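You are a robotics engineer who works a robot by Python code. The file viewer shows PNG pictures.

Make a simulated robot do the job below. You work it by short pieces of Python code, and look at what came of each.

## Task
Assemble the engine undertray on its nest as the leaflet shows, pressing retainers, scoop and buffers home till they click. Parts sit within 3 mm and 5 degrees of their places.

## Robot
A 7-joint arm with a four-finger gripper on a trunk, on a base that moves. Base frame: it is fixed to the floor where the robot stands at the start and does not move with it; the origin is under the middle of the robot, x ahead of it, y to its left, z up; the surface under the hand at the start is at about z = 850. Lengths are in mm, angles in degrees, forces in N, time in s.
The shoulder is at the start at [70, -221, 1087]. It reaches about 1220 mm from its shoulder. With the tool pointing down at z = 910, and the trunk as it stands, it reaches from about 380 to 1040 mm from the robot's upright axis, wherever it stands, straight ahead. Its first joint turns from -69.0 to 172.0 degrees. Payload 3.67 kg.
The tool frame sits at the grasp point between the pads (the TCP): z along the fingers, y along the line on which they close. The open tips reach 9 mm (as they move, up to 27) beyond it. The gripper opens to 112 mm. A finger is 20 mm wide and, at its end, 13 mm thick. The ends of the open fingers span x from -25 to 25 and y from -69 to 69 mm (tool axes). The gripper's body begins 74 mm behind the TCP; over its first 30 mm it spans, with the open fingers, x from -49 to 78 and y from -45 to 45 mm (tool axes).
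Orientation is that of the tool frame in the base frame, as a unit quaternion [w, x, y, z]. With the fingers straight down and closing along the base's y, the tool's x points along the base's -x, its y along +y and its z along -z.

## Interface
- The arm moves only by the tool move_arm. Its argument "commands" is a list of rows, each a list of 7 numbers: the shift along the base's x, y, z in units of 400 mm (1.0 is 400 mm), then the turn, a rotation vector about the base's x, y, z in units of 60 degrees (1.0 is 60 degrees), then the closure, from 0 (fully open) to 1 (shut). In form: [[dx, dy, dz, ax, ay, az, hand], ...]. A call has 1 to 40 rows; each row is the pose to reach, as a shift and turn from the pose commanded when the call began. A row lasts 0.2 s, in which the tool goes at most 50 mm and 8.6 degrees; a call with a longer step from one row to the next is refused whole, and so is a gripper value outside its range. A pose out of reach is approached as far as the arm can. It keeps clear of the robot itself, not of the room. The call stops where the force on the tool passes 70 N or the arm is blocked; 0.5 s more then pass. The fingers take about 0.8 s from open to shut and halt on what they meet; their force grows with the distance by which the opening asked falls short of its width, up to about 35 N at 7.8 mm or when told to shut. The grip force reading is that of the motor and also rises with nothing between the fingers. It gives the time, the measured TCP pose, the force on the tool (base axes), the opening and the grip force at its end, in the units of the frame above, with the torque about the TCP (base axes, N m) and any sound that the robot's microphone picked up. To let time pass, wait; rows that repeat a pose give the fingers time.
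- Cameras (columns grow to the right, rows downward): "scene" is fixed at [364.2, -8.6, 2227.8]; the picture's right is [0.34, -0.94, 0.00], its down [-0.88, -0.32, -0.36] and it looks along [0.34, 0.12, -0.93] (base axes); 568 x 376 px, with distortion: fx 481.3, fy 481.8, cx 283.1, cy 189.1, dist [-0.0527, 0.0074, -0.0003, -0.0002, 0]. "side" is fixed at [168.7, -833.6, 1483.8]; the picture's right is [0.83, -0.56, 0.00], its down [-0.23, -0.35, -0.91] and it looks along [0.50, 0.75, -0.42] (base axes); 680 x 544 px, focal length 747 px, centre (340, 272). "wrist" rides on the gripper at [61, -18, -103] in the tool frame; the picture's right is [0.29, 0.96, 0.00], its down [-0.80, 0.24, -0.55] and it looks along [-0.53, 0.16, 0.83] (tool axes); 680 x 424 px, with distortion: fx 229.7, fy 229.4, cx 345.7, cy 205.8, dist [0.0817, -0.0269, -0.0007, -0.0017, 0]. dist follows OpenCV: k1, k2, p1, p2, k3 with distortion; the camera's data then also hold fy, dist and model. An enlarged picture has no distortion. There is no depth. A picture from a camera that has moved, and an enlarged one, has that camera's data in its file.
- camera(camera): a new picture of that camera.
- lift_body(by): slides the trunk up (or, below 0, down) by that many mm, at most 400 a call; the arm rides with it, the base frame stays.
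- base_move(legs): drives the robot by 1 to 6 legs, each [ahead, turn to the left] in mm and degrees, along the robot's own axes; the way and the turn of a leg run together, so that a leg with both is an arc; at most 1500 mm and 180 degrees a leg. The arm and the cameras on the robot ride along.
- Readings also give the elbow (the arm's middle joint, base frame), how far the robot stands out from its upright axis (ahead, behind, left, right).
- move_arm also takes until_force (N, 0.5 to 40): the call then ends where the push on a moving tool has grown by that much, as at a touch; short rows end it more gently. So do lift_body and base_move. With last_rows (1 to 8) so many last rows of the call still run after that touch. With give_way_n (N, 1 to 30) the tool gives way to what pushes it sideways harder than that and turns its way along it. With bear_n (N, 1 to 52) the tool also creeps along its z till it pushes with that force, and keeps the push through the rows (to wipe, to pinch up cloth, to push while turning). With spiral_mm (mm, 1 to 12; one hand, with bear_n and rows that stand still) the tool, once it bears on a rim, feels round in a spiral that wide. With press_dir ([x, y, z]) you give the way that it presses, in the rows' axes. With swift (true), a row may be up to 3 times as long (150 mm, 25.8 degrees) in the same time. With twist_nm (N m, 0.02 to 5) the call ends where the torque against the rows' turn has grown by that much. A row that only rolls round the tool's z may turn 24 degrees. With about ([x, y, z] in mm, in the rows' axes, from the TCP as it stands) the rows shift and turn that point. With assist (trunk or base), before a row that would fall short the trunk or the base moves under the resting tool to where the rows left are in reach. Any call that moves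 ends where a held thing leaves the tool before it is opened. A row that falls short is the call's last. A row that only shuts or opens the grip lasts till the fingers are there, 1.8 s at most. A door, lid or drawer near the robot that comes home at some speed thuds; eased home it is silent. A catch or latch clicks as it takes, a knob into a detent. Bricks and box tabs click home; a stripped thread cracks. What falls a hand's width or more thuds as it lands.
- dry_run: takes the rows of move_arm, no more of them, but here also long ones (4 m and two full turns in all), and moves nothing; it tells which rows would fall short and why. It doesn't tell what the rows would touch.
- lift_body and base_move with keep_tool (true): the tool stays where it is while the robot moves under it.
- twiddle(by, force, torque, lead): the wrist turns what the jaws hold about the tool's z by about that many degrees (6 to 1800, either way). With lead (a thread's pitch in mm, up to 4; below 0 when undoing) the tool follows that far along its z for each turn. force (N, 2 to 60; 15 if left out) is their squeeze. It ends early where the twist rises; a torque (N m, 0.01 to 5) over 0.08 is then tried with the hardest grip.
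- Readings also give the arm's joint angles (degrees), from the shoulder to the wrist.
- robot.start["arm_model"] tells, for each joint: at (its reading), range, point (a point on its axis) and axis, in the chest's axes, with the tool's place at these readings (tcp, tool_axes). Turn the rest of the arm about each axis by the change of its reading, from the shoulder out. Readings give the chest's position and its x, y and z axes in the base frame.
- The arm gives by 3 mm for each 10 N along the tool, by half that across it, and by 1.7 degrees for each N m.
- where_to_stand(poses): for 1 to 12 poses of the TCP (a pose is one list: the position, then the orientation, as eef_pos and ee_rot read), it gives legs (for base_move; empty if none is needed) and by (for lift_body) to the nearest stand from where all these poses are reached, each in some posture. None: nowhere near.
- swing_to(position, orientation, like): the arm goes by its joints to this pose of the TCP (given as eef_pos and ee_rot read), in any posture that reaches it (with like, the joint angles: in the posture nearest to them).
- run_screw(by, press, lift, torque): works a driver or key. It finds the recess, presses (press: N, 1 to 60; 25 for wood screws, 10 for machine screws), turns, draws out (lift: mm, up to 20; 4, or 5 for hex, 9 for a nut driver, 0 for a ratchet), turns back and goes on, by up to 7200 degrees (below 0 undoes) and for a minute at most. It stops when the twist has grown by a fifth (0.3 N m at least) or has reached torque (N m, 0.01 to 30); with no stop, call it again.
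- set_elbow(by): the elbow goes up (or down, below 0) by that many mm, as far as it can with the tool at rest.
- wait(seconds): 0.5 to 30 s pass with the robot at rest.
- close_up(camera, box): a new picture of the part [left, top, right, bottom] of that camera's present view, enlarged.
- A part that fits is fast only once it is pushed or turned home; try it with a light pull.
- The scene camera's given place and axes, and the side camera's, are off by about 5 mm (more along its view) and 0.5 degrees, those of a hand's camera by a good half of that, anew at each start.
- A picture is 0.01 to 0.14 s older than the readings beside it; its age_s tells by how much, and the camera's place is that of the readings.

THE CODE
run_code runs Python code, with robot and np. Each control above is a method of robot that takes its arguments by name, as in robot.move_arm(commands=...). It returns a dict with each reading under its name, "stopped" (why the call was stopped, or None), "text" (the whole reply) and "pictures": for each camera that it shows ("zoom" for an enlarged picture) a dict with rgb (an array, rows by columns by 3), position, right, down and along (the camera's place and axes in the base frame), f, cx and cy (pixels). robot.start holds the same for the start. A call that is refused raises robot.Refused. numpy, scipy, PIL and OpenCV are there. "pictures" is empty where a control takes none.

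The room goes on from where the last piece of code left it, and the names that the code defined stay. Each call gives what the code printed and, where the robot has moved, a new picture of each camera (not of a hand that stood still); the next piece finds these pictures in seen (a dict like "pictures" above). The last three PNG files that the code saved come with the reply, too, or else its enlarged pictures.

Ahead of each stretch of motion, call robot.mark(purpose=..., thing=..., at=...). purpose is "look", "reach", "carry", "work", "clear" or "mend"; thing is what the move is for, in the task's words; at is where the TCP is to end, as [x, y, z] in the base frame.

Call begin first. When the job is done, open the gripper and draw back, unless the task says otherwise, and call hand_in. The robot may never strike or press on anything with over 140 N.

Request:
begin()

```text
The code runs in /workdir/runs/start0.
clock: 0.0
eef_pos: [631.7, 71.4, 1142.9]
ee_rot: [0.001, 0.0, 1.0, 0.001]
ft_force: [-0.7, -0.1, 0.3]
wrist_torque: [0.0, 0.03, 0.0]
opening: 111.9
grasp_force: 0.3
joint angles: [162.5, -6.2, 28.5, 101.2, -3.5, -60.6, 30.7]
elbow: [254.0, -149.0, 1565.7]
trunk travel left (down, up): [-535.0, 305.0]
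robot x, y, heading: [1.8, 0.2, 0.2]
stands out: [698.0, 280.0, 300.0, 300.0]
chest position: [0.5, 1.1, 1085.8]
chest axes: [[1.0, 0.0, -0.0001], [0.0, 1.0, 0.0001], [0.0001, -0.0001, 1.0]]
at 0 s; pictures: scene, wrist, side
```

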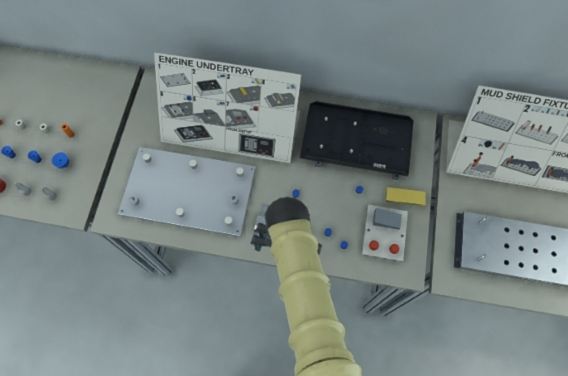

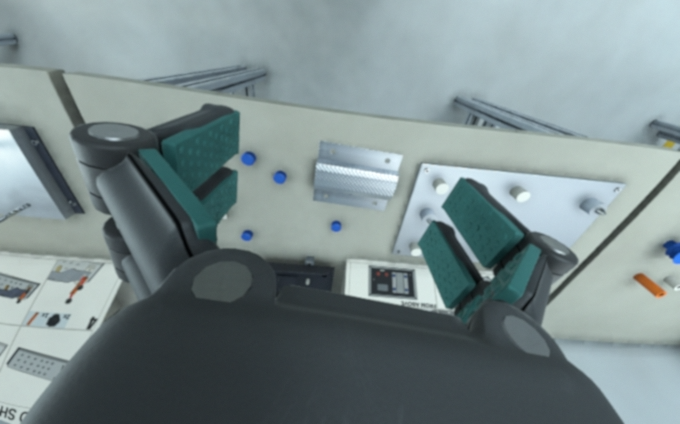

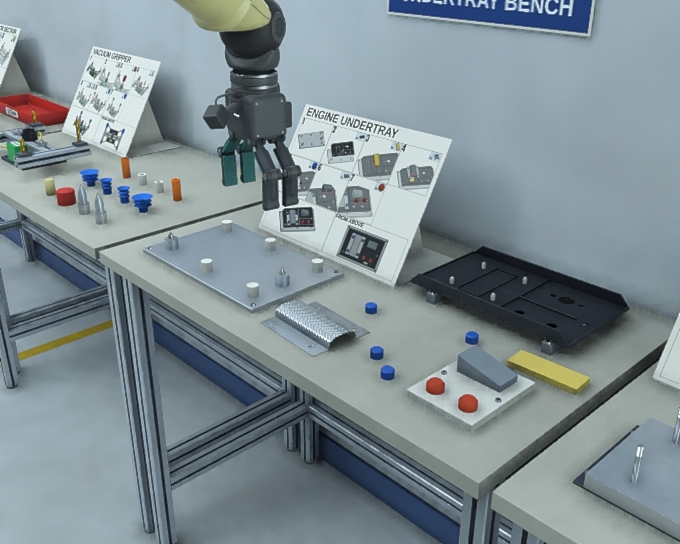

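```python
from PIL import Image
import cv2
def sv(p,name):
    Image.fromarray(p['rgb']).save(name)
r=robot.close_up(camera='scene',box=[150,45,305,170])
print(r['text']); print(r['pictures'].keys()); z=r['pictures']['zoom']; print({k:v for k,v in z.items() if k!='rgb'}, z['rgb'].shape)
sv(z,'leaf_scene.png')
r=robot.close_up(camera='side',box=[260,95,460,290]); sv(r['pictures']['zoom'],'leaf_side.png')
print(robot.start.keys()); print(robot.start['arm_model'])
```

```text
2.99 times; it has an f, cx and cy of its own
dict_keys(['zoom'])
{'position': array([ 364.2,   -8.6, 2227.8]), 'right': array([ 0.3408, -0.9401,  0.    ]), 'down': array([-0.8771, -0.318 , -0.3598]), 'along': array([ 0.3383,  0.1226, -0.933 ]), 'f': 1437.9, 'cx': 451.4, 'cy': 433.6, 'age_s': 0.036} (377, 568, 3)
dict_keys(['stopped', 'text', 'clock', 'eef_pos', 'ee_rot', 'ft_force', 'wrist_torque', 'opening', 'grasp_force', 'joint angles', 'elbow', 'trunk travel left (down, up)', 'robot x, y, heading', 'stands out', 'chest position', 'chest axes', 'pictures', 'arm_model'])
{'at': [162.53, -6.22, 28.52, 101.2, -3.46, -60.55, 30.67], 'range': [[-66.0, 170.0], [-23.0, 147.0], [-147.0, 147.0], [2.0, 144.0], [-164.0, 164.0], [-115.0, 115.0], [-172.0, 172.0]], 'point': [[69.8, -136.0, 0.1], [69.8, -221.3, 0.1], [116.4, -204.4, 148.1], [255.1, -147.6, 481.8], [386.7, -72.0, 438.1], [631.1, 73.1, 277.7], [631.1, 73.1, 222.7]], 'axis': [[0.0, -1.0, 0.0001], [0.9539, 0.0, -0.3001], [0.2984, 0.1085, 0.9483], [-0.4841, 0.8735, 0.0524], [0.749, 0.4445, -0.4914], [0.5105, -0.8599, 0.0002], [0.0003, 0.0, -1.0]], 'slides': [False, False, False, False, False, False, False], 'tcp': [631.2, 73.1, 56.2], 'tool_axes': [[-1.0, -0.0005, -0.0003], [-0.0005, 1.0, 0.0], [0.0003, 0.0, -1.0]]}
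at 0 s; pictures: leaf_scene.png, leaf_side.png
```

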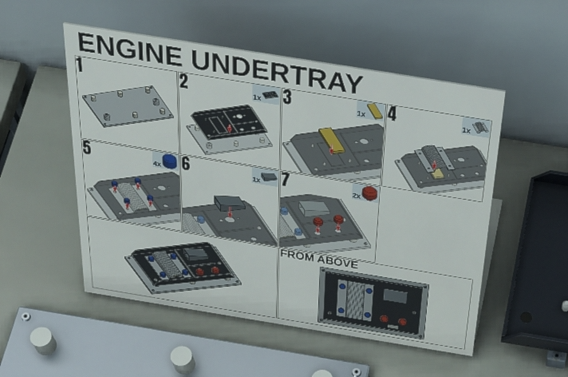

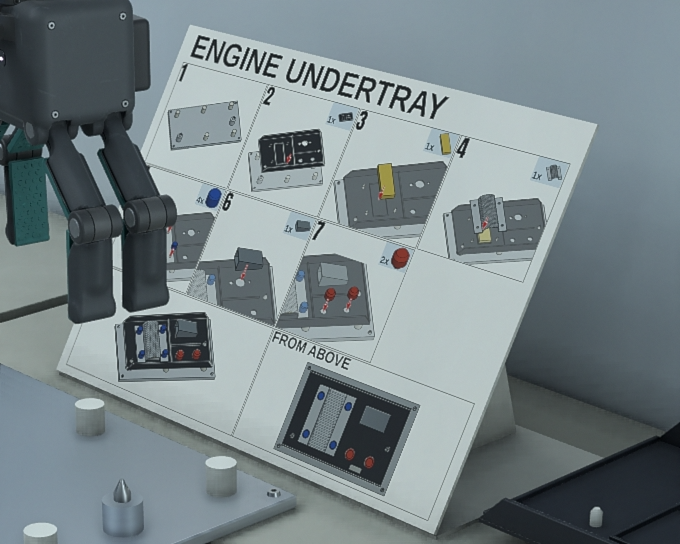

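```python
def cu(cam,box,name=None,scale=1):
    r=robot.close_up(camera=cam,box=[float(b) for b in box]); z=r['pictures']['zoom']
    if name:
        im=Image.fromarray(z['rgb'])
        if scale!=1: im=im.resize((int(im.width*scale),int(im.height*scale)),Image.LANCZOS)
        im.save(name)
    return z
cu('scene',[152,58,228,108],'a.png',2)
cu('scene',[222,68,298,118],'b.png',2)
cu('scene',[155,85,230,135],'c.png',2)
```

```text
at 0 s; pictures: a.png, b.png, c.png
```

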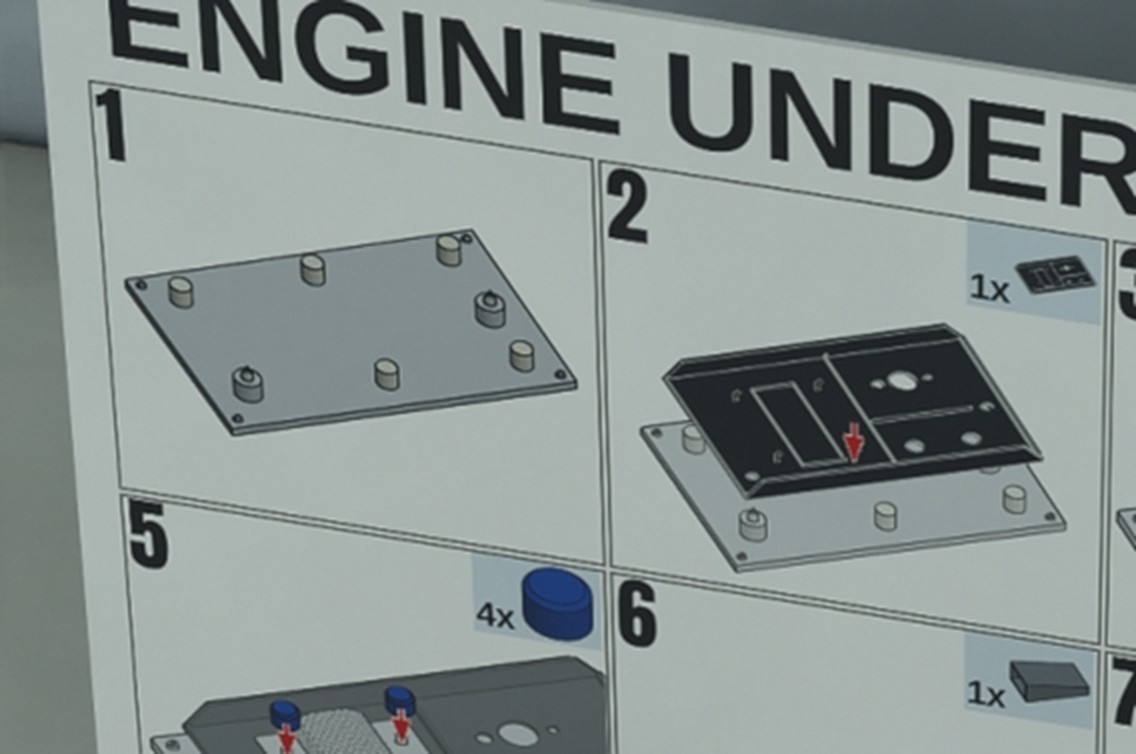

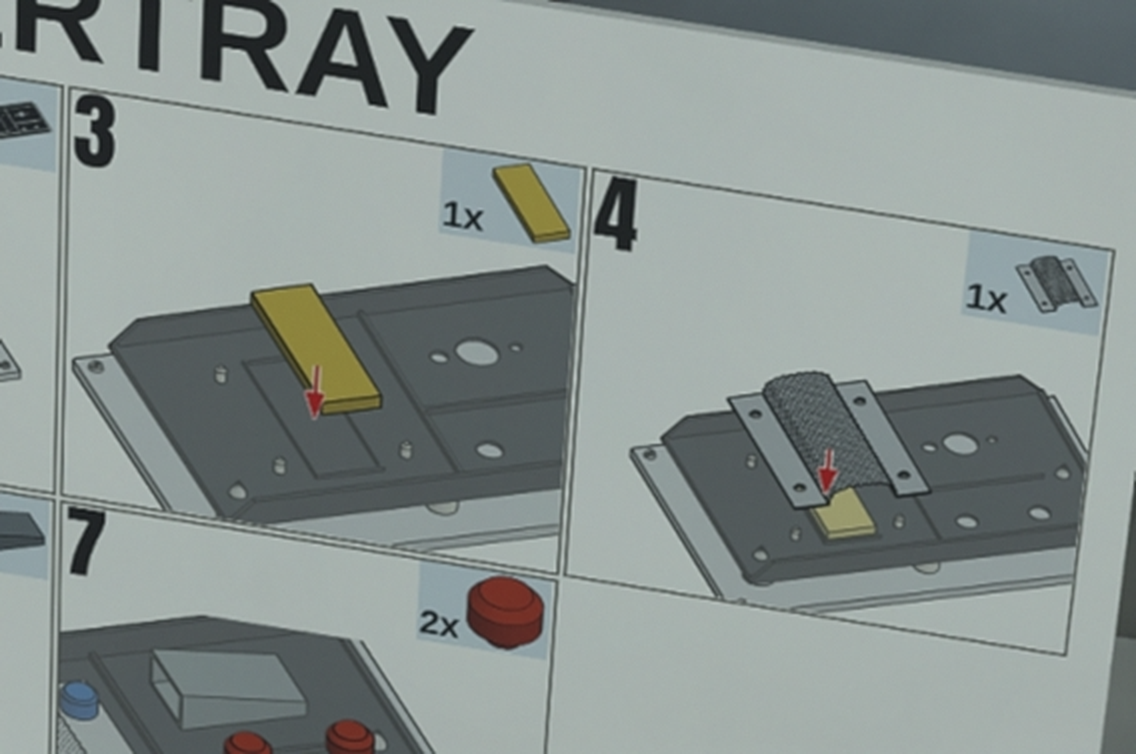

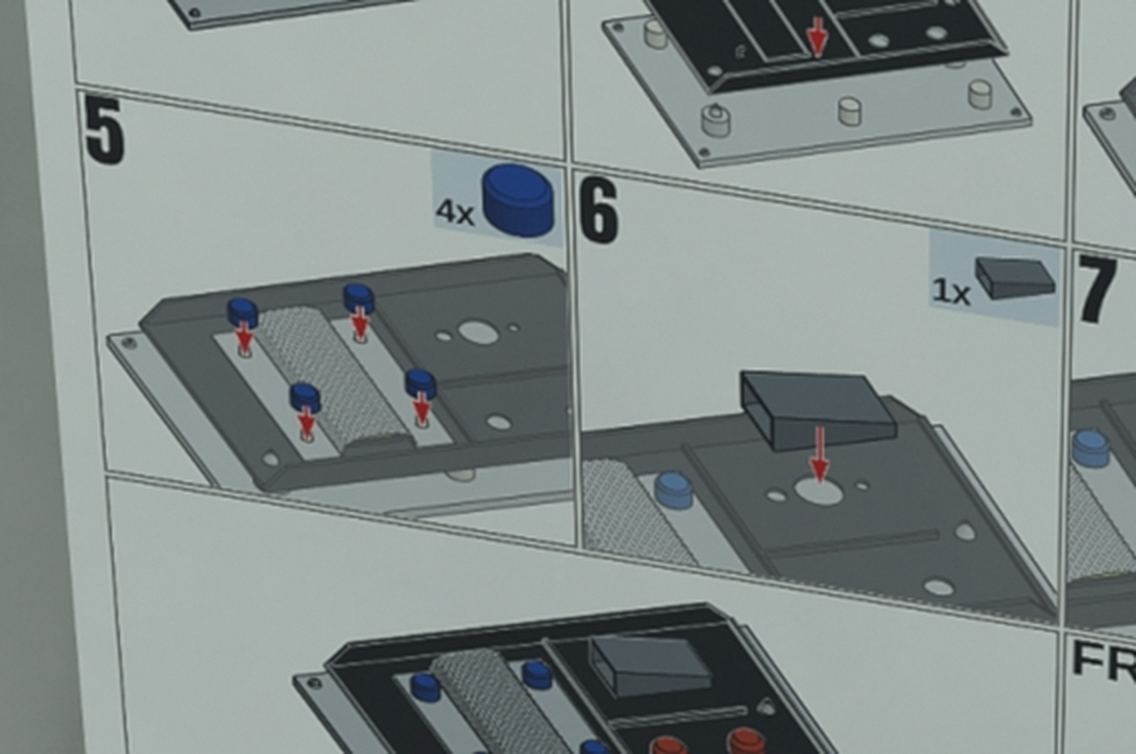

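```python
cu('scene',[190,92,265,142],'a.png',2)
cu('scene',[222,118,297,168],'b.png',2)
cu('side',[325,210,415,282],'c.png',1.6)
```

```text
at 0 s; pictures: a.png, b.png, c.png
```

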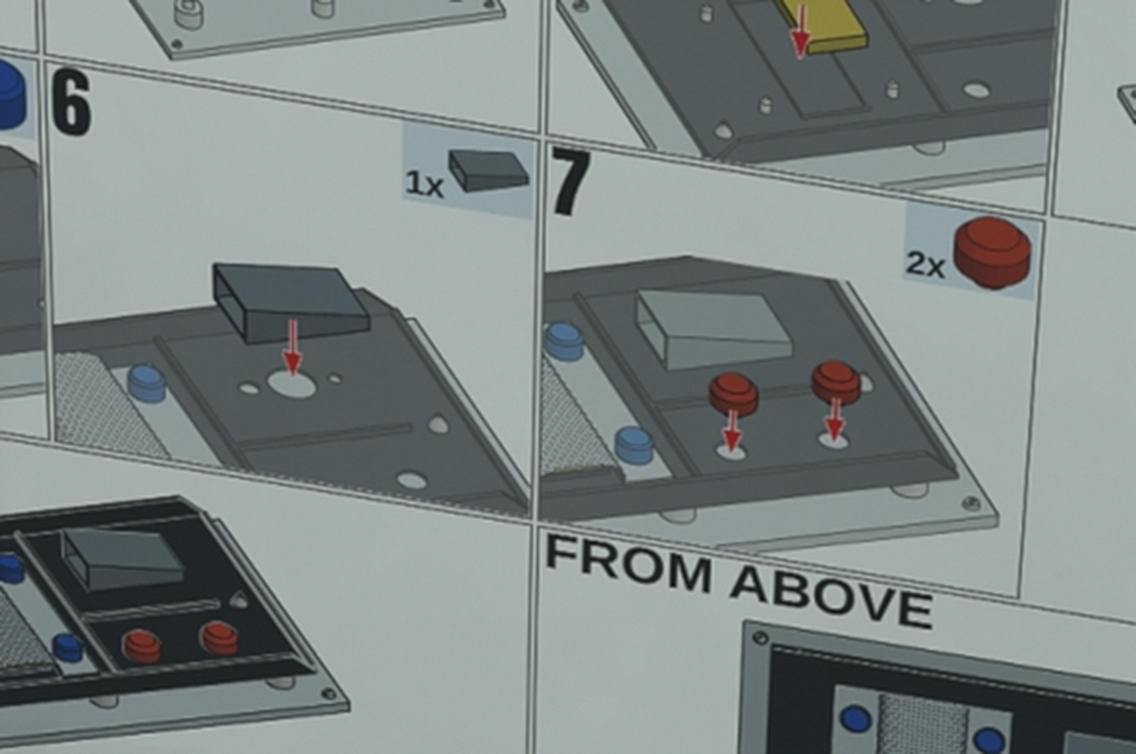

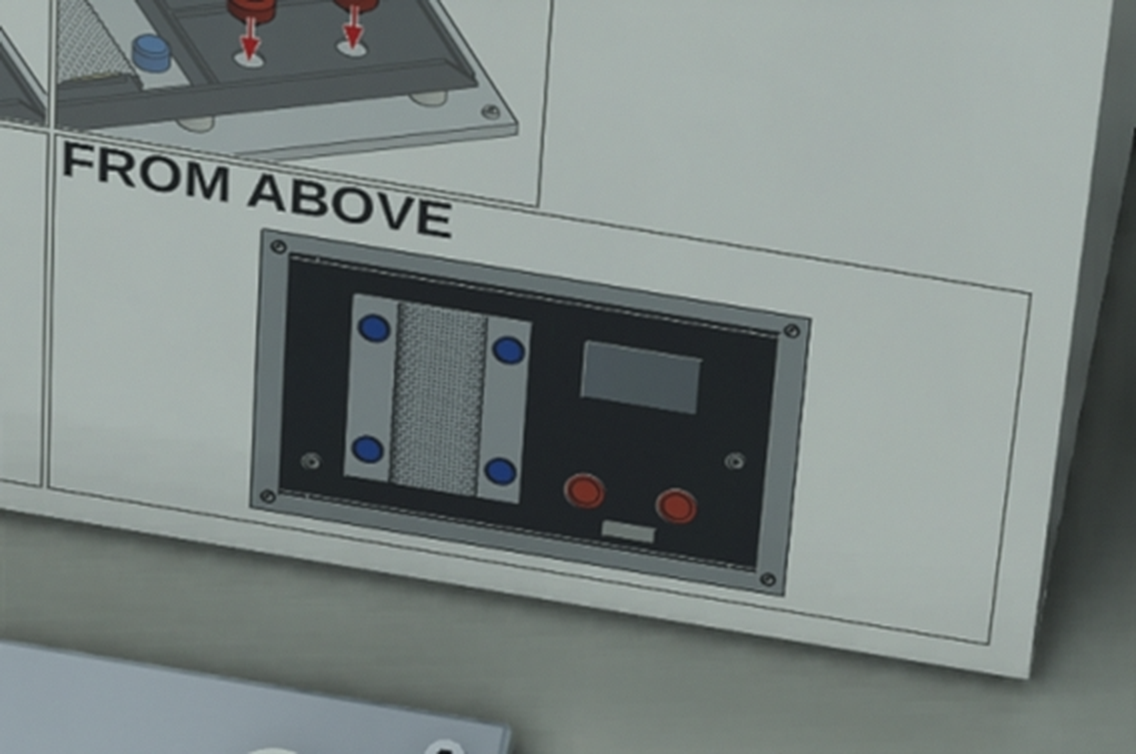

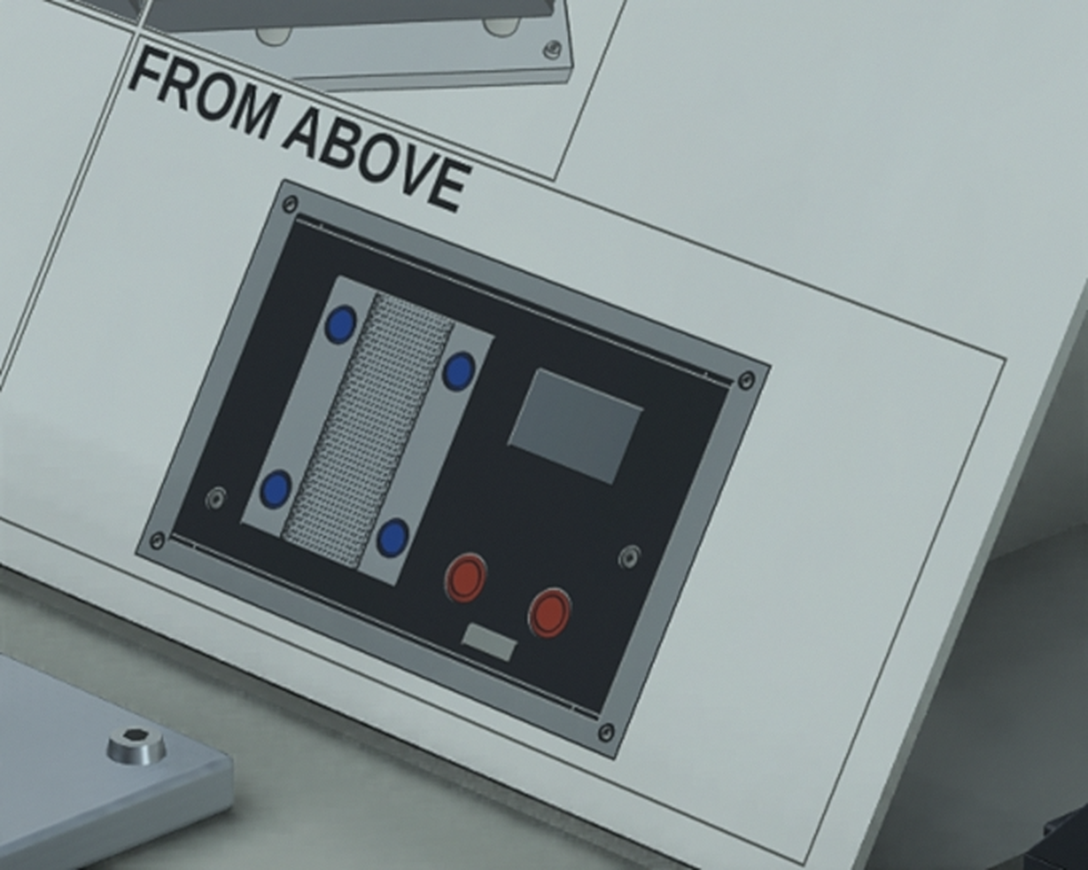

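```python
Z={}
Z['tray_sc']=cu('scene',[292,95,424,183],'a.png',2)
Z['tray_sd']=cu('side',[405,225,635,375],'b.png',1.8)
Z['nest_sc']=cu('scene',[112,140,262,240],'c.png',2)
```

```text
at 0 s; pictures: a.png, b.png, c.png
```

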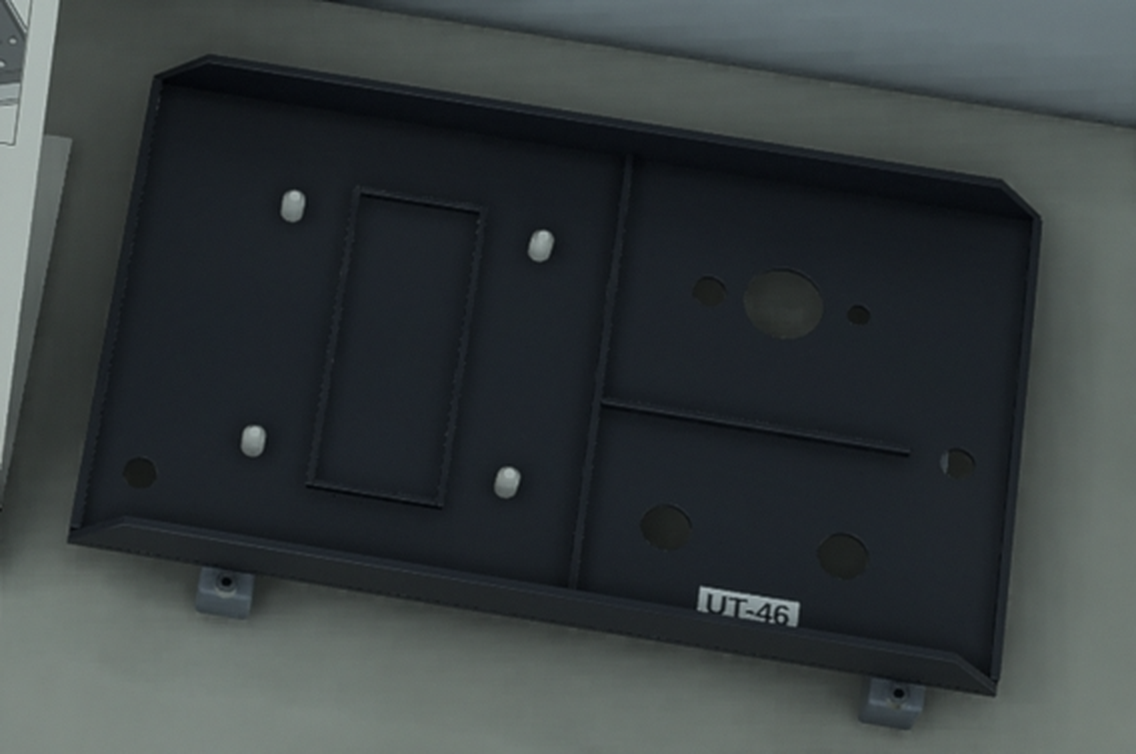

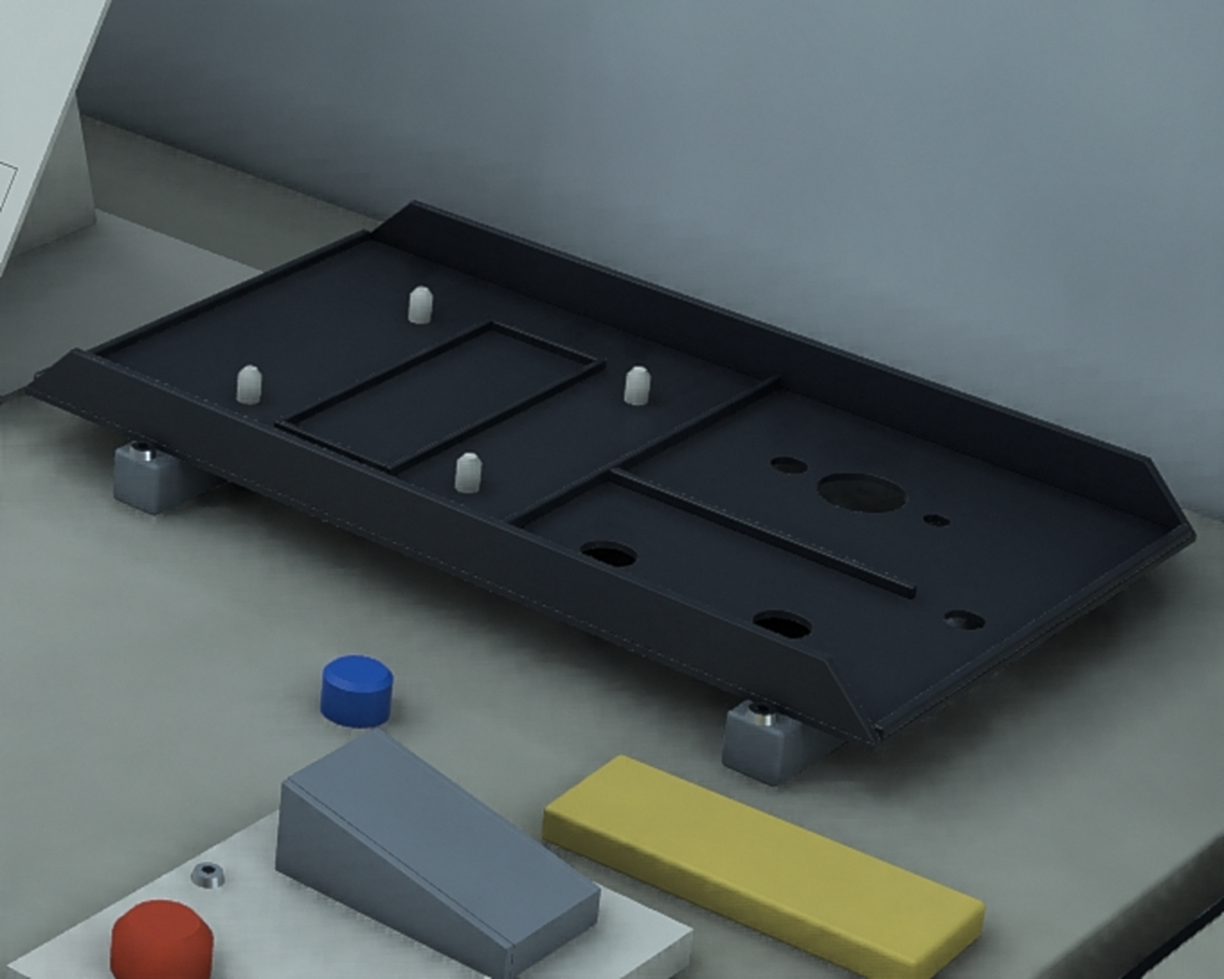

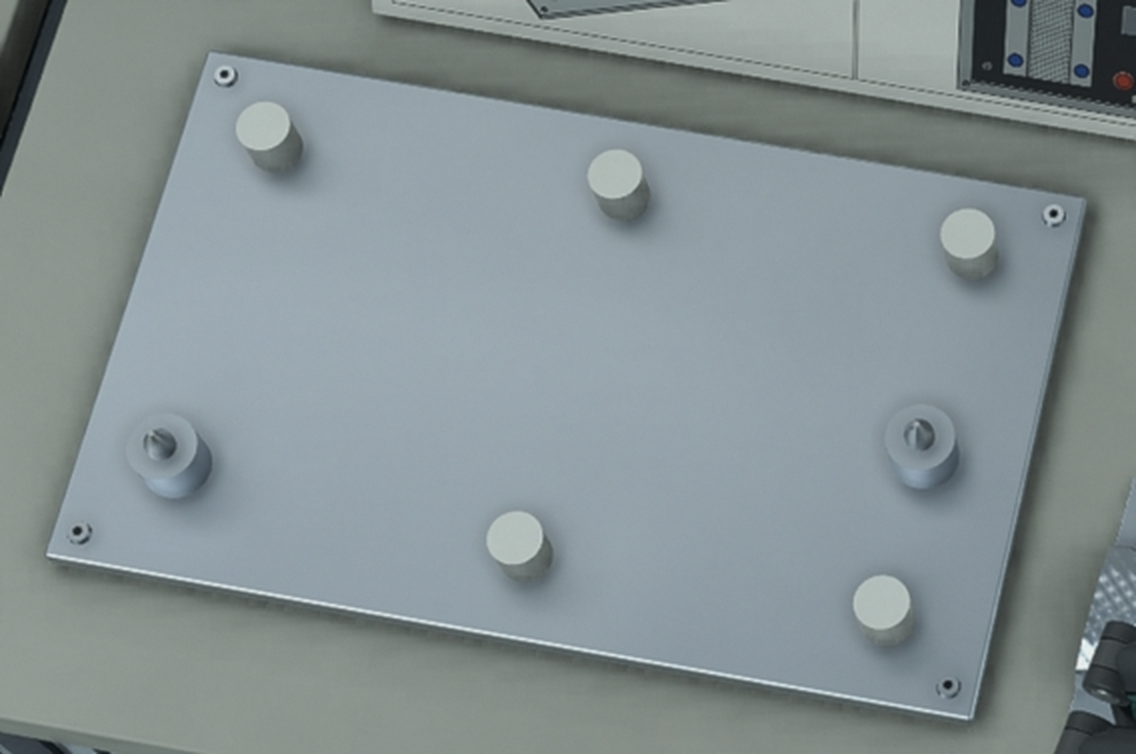

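```python
Z['nest_sd']=cu('side',[138,195,350,330],'a.png',1.8)
Z['parts_sd']=cu('side',[400,320,600,440],'b.png',1.8)
Z['sh_sd']=cu('side',[255,280,405,390],'c.png',1.8)
```

```text
at 0 s; pictures: a.png, b.png, c.png
```

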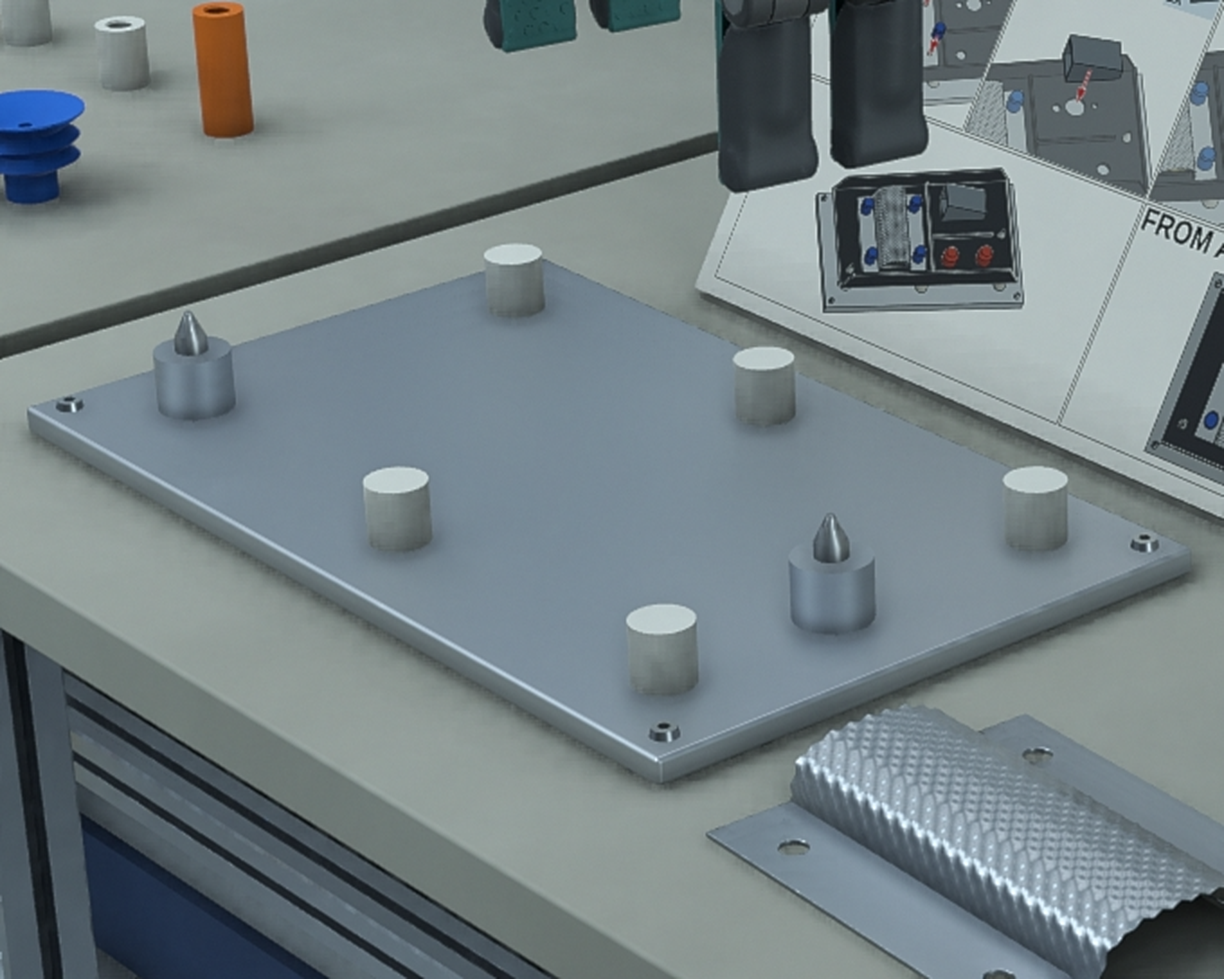

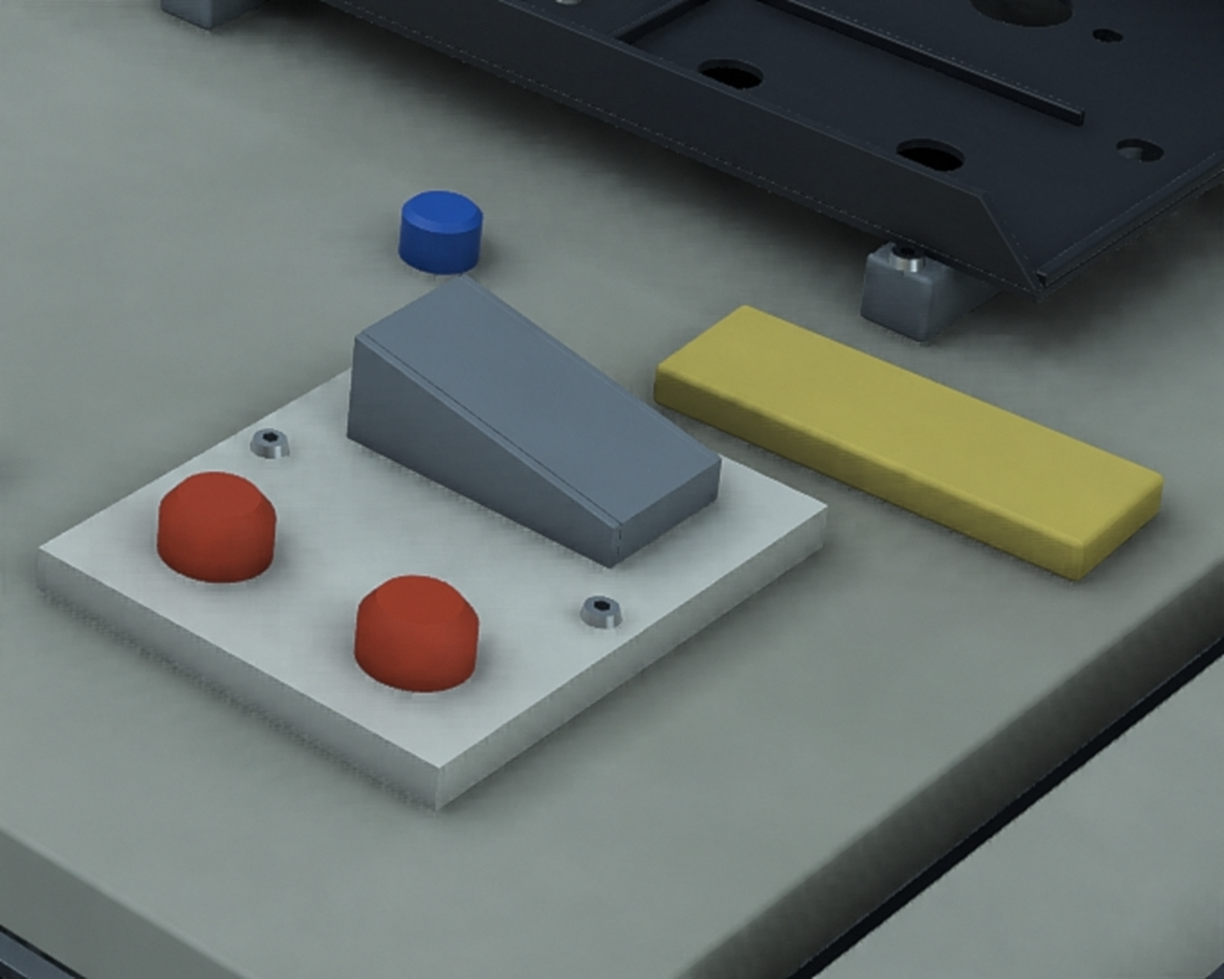

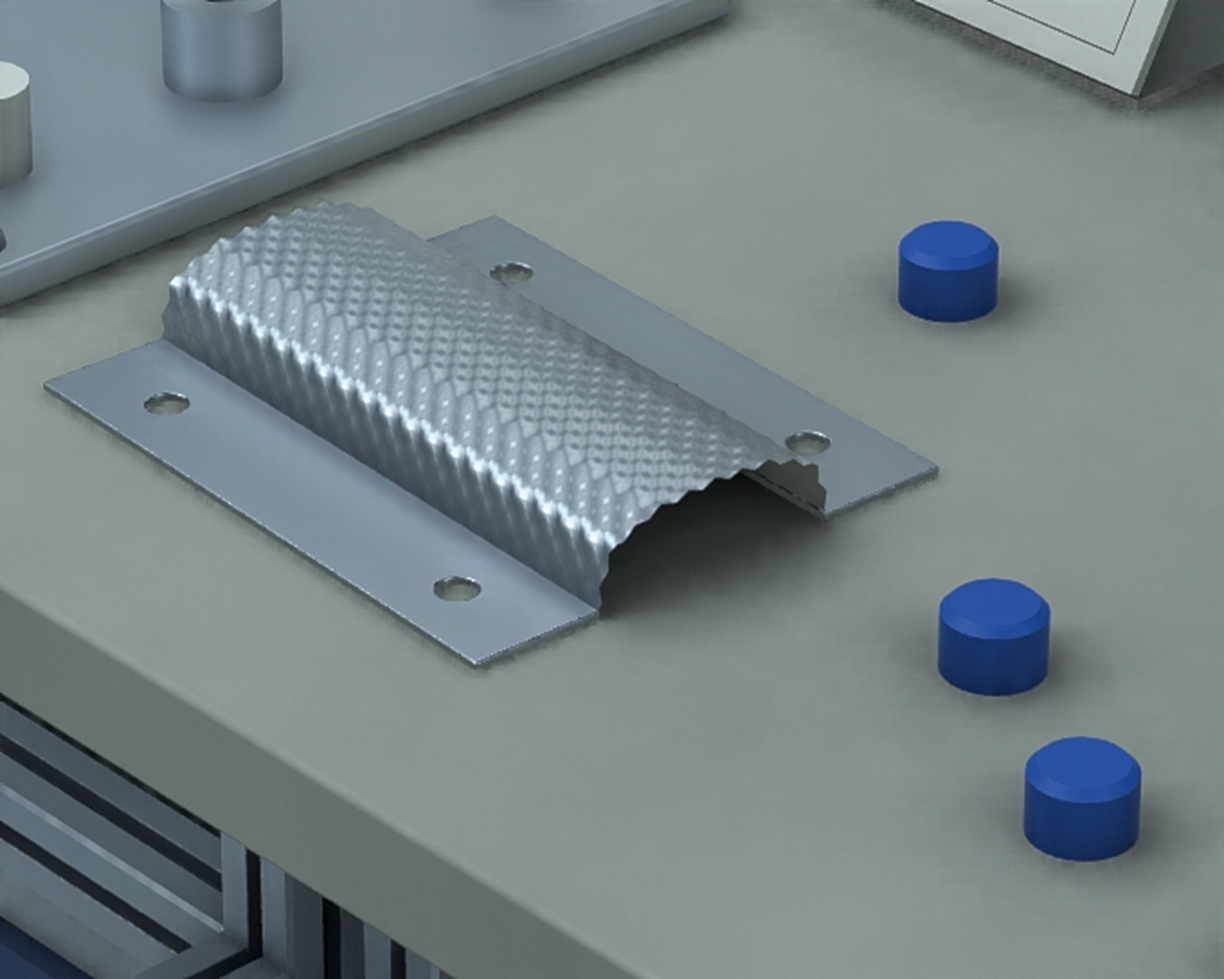

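```python
for k,v in robot.start['pictures'].items(): print(k,{a:b for a,b in v.items() if a!='rgb'})
Z['w0_nest']=cu('wrist',[390,140,630,290],'a.png',1.8)
Z['w0_sh']=cu('wrist',[232,130,412,250],'b.png',1.8)
Z['parts_sc']=cu('scene',[315,178,435,268],'c.png',2)
for k,v in Z.items(): print(k,{a:b for a,b in v.items() if a!='rgb'},v['rgb'].shape)
```

```text
scene {'position': array([ 364.2,   -8.6, 2227.8]), 'right': array([ 0.3408, -0.9401,  0.    ]), 'down': array([-0.8771, -0.318 , -0.3598]), 'along': array([ 0.3383,  0.1226, -0.933 ]), 'f': 481.3, 'cx': 283.1, 'cy': 189.1, 'fy': 481.8, 'dist': array([-0.0527,  0.0074, -0.0003, -0.0002,  0.    ]), 'model': 'radial', 'age_s': 0.036}
wrist {'position': array([ 569.9,   53.8, 1246.6]), 'right': array([-2.882e-01,  9.576e-01, -2.000e-04]), 'down': array([0.7972, 0.2401, 0.5539]), 'along': array([ 0.5305,  0.1594, -0.8325]), 'f': 229.7, 'cx': 345.7, 'cy': 205.8, 'fy': 229.4, 'dist': array([ 0.0817, -0.0269, -0.0007, -0.0017,  0.    ]), 'model': 'radial', 'age_s': 0.037}
side {'position': array([ 168.7, -833.6, 1483.8]), 'right': array([ 0.8315, -0.5556,  0.    ]), 'down': array([-0.2336, -0.3496, -0.9073]), 'along': array([ 0.5041,  0.7544, -0.4205]), 'f': 747.3, 'cx': 340.0, 'cy': 272.0, 'age_s': 0.05}
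tray_sc {'position': array([ 364.2,   -8.6, 2227.8]), 'right': array([ 0.3408, -0.9401,  0.    ]), 'down': array([-0.8771, -0.318 , -0.3598]), 'along': array([ 0.3383,  0.1226, -0.933 ]), 'f': 2046.9, 'cx': -36.6, 'cy': 402.3, 'age_s': 0.036} (377, 568, 3)
tray_sd {'position': array([ 168.7, -833.6, 1483.8]), 'right': array([ 0.8315, -0.5556,  0.    ]), 'down': array([-0.2336, -0.3496, -0.9073]), 'along': array([ 0.5041,  0.7544, -0.4205]), 'f': 2209.4, 'cx': -192.2, 'cy': 189.2, 'age_s': 0.05} (544, 680, 3)
nest_sc {'position': array([ 364.2,   -8.6, 2227.8]), 'right': array([ 0.3408, -0.9401,  0.    ]), 'down': array([-0.8771, -0.318 , -0.3598]), 'along': array([ 0.3383,  0.1226, -0.933 ]), 'f': 1801.6, 'cx': 646.0, 'cy': 184.7, 'age_s': 0.036} (377, 568, 3)
nest_sd {'position': array([ 168.7, -833.6, 1483.8]), 'right': array([ 0.8315, -0.5556,  0.    ]), 'down': array([-0.2336, -0.3496, -0.9073]), 'along': array([ 0.5041,  0.7544, -0.4205]), 'f': 2397.0, 'cx': 647.9, 'cy': 302.5, 'age_s': 0.05} (544, 680, 3)
parts_sd {'position': array([ 168.7, -833.6, 1483.8]), 'right': array([ 0.8315, -0.5556,  0.    ]), 'down': array([-0.2336, -0.3496, -0.9073]), 'along': array([ 0.5041,  0.7544, -0.4205]), 'f': 2540.9, 'cx': -204.0, 'cy': -95.2, 'age_s': 0.05} (544, 680, 3)
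sh_sd {'position': array([ 168.7, -833.6, 1483.8]), 'right': array([ 0.8315, -0.5556,  0.    ]), 'down': array([-0.2336, -0.3496, -0.9073]), 'along': array([ 0.5041,  0.7544, -0.4205]), 'f': 3387.8, 'cx': 385.3, 'cy': -13.6, 'age_s': 0.05} (544, 680, 3)
w0_nest {'position': array([ 569.9,   53.8, 1246.6]), 'right': array([-2.882e-01,  9.576e-01, -2.000e-04]), 'down': array([0.7972, 0.2401, 0.5539]), 'along': array([ 0.5305,  0.1594, -0.8325]), 'f': 654.5, 'cx': -106.3, 'cy': 185.9, 'age_s': 0.037} (423, 680, 3)
w0_sh {'position': array([ 569.9,   53.8, 1246.6]), 'right': array([-2.882e-01,  9.576e-01, -2.000e-04]), 'down': array([0.7972, 0.2401, 0.5539]), 'along': array([ 0.5305,  0.1594, -0.8325]), 'f': 815.8, 'cx': 420.7, 'cy': 266.8, 'age_s': 0.037} (423, 680, 3)
parts_sc {'position': array([ 364.2,   -8.6, 2227.8]), 'right': array([ 0.3408, -0.9401,  0.    ]), 'down': array([-0.8771, -0.318 , -0.3598]), 'along': array([ 0.3383,  0.1226, -0.933 ]), 'f': 2001.7, 'cx': -100.6, 'cy': 46.2, 'age_s': 0.036} (377, 568, 3)
at 0 s; pictures: a.png, b.png, c.png
```

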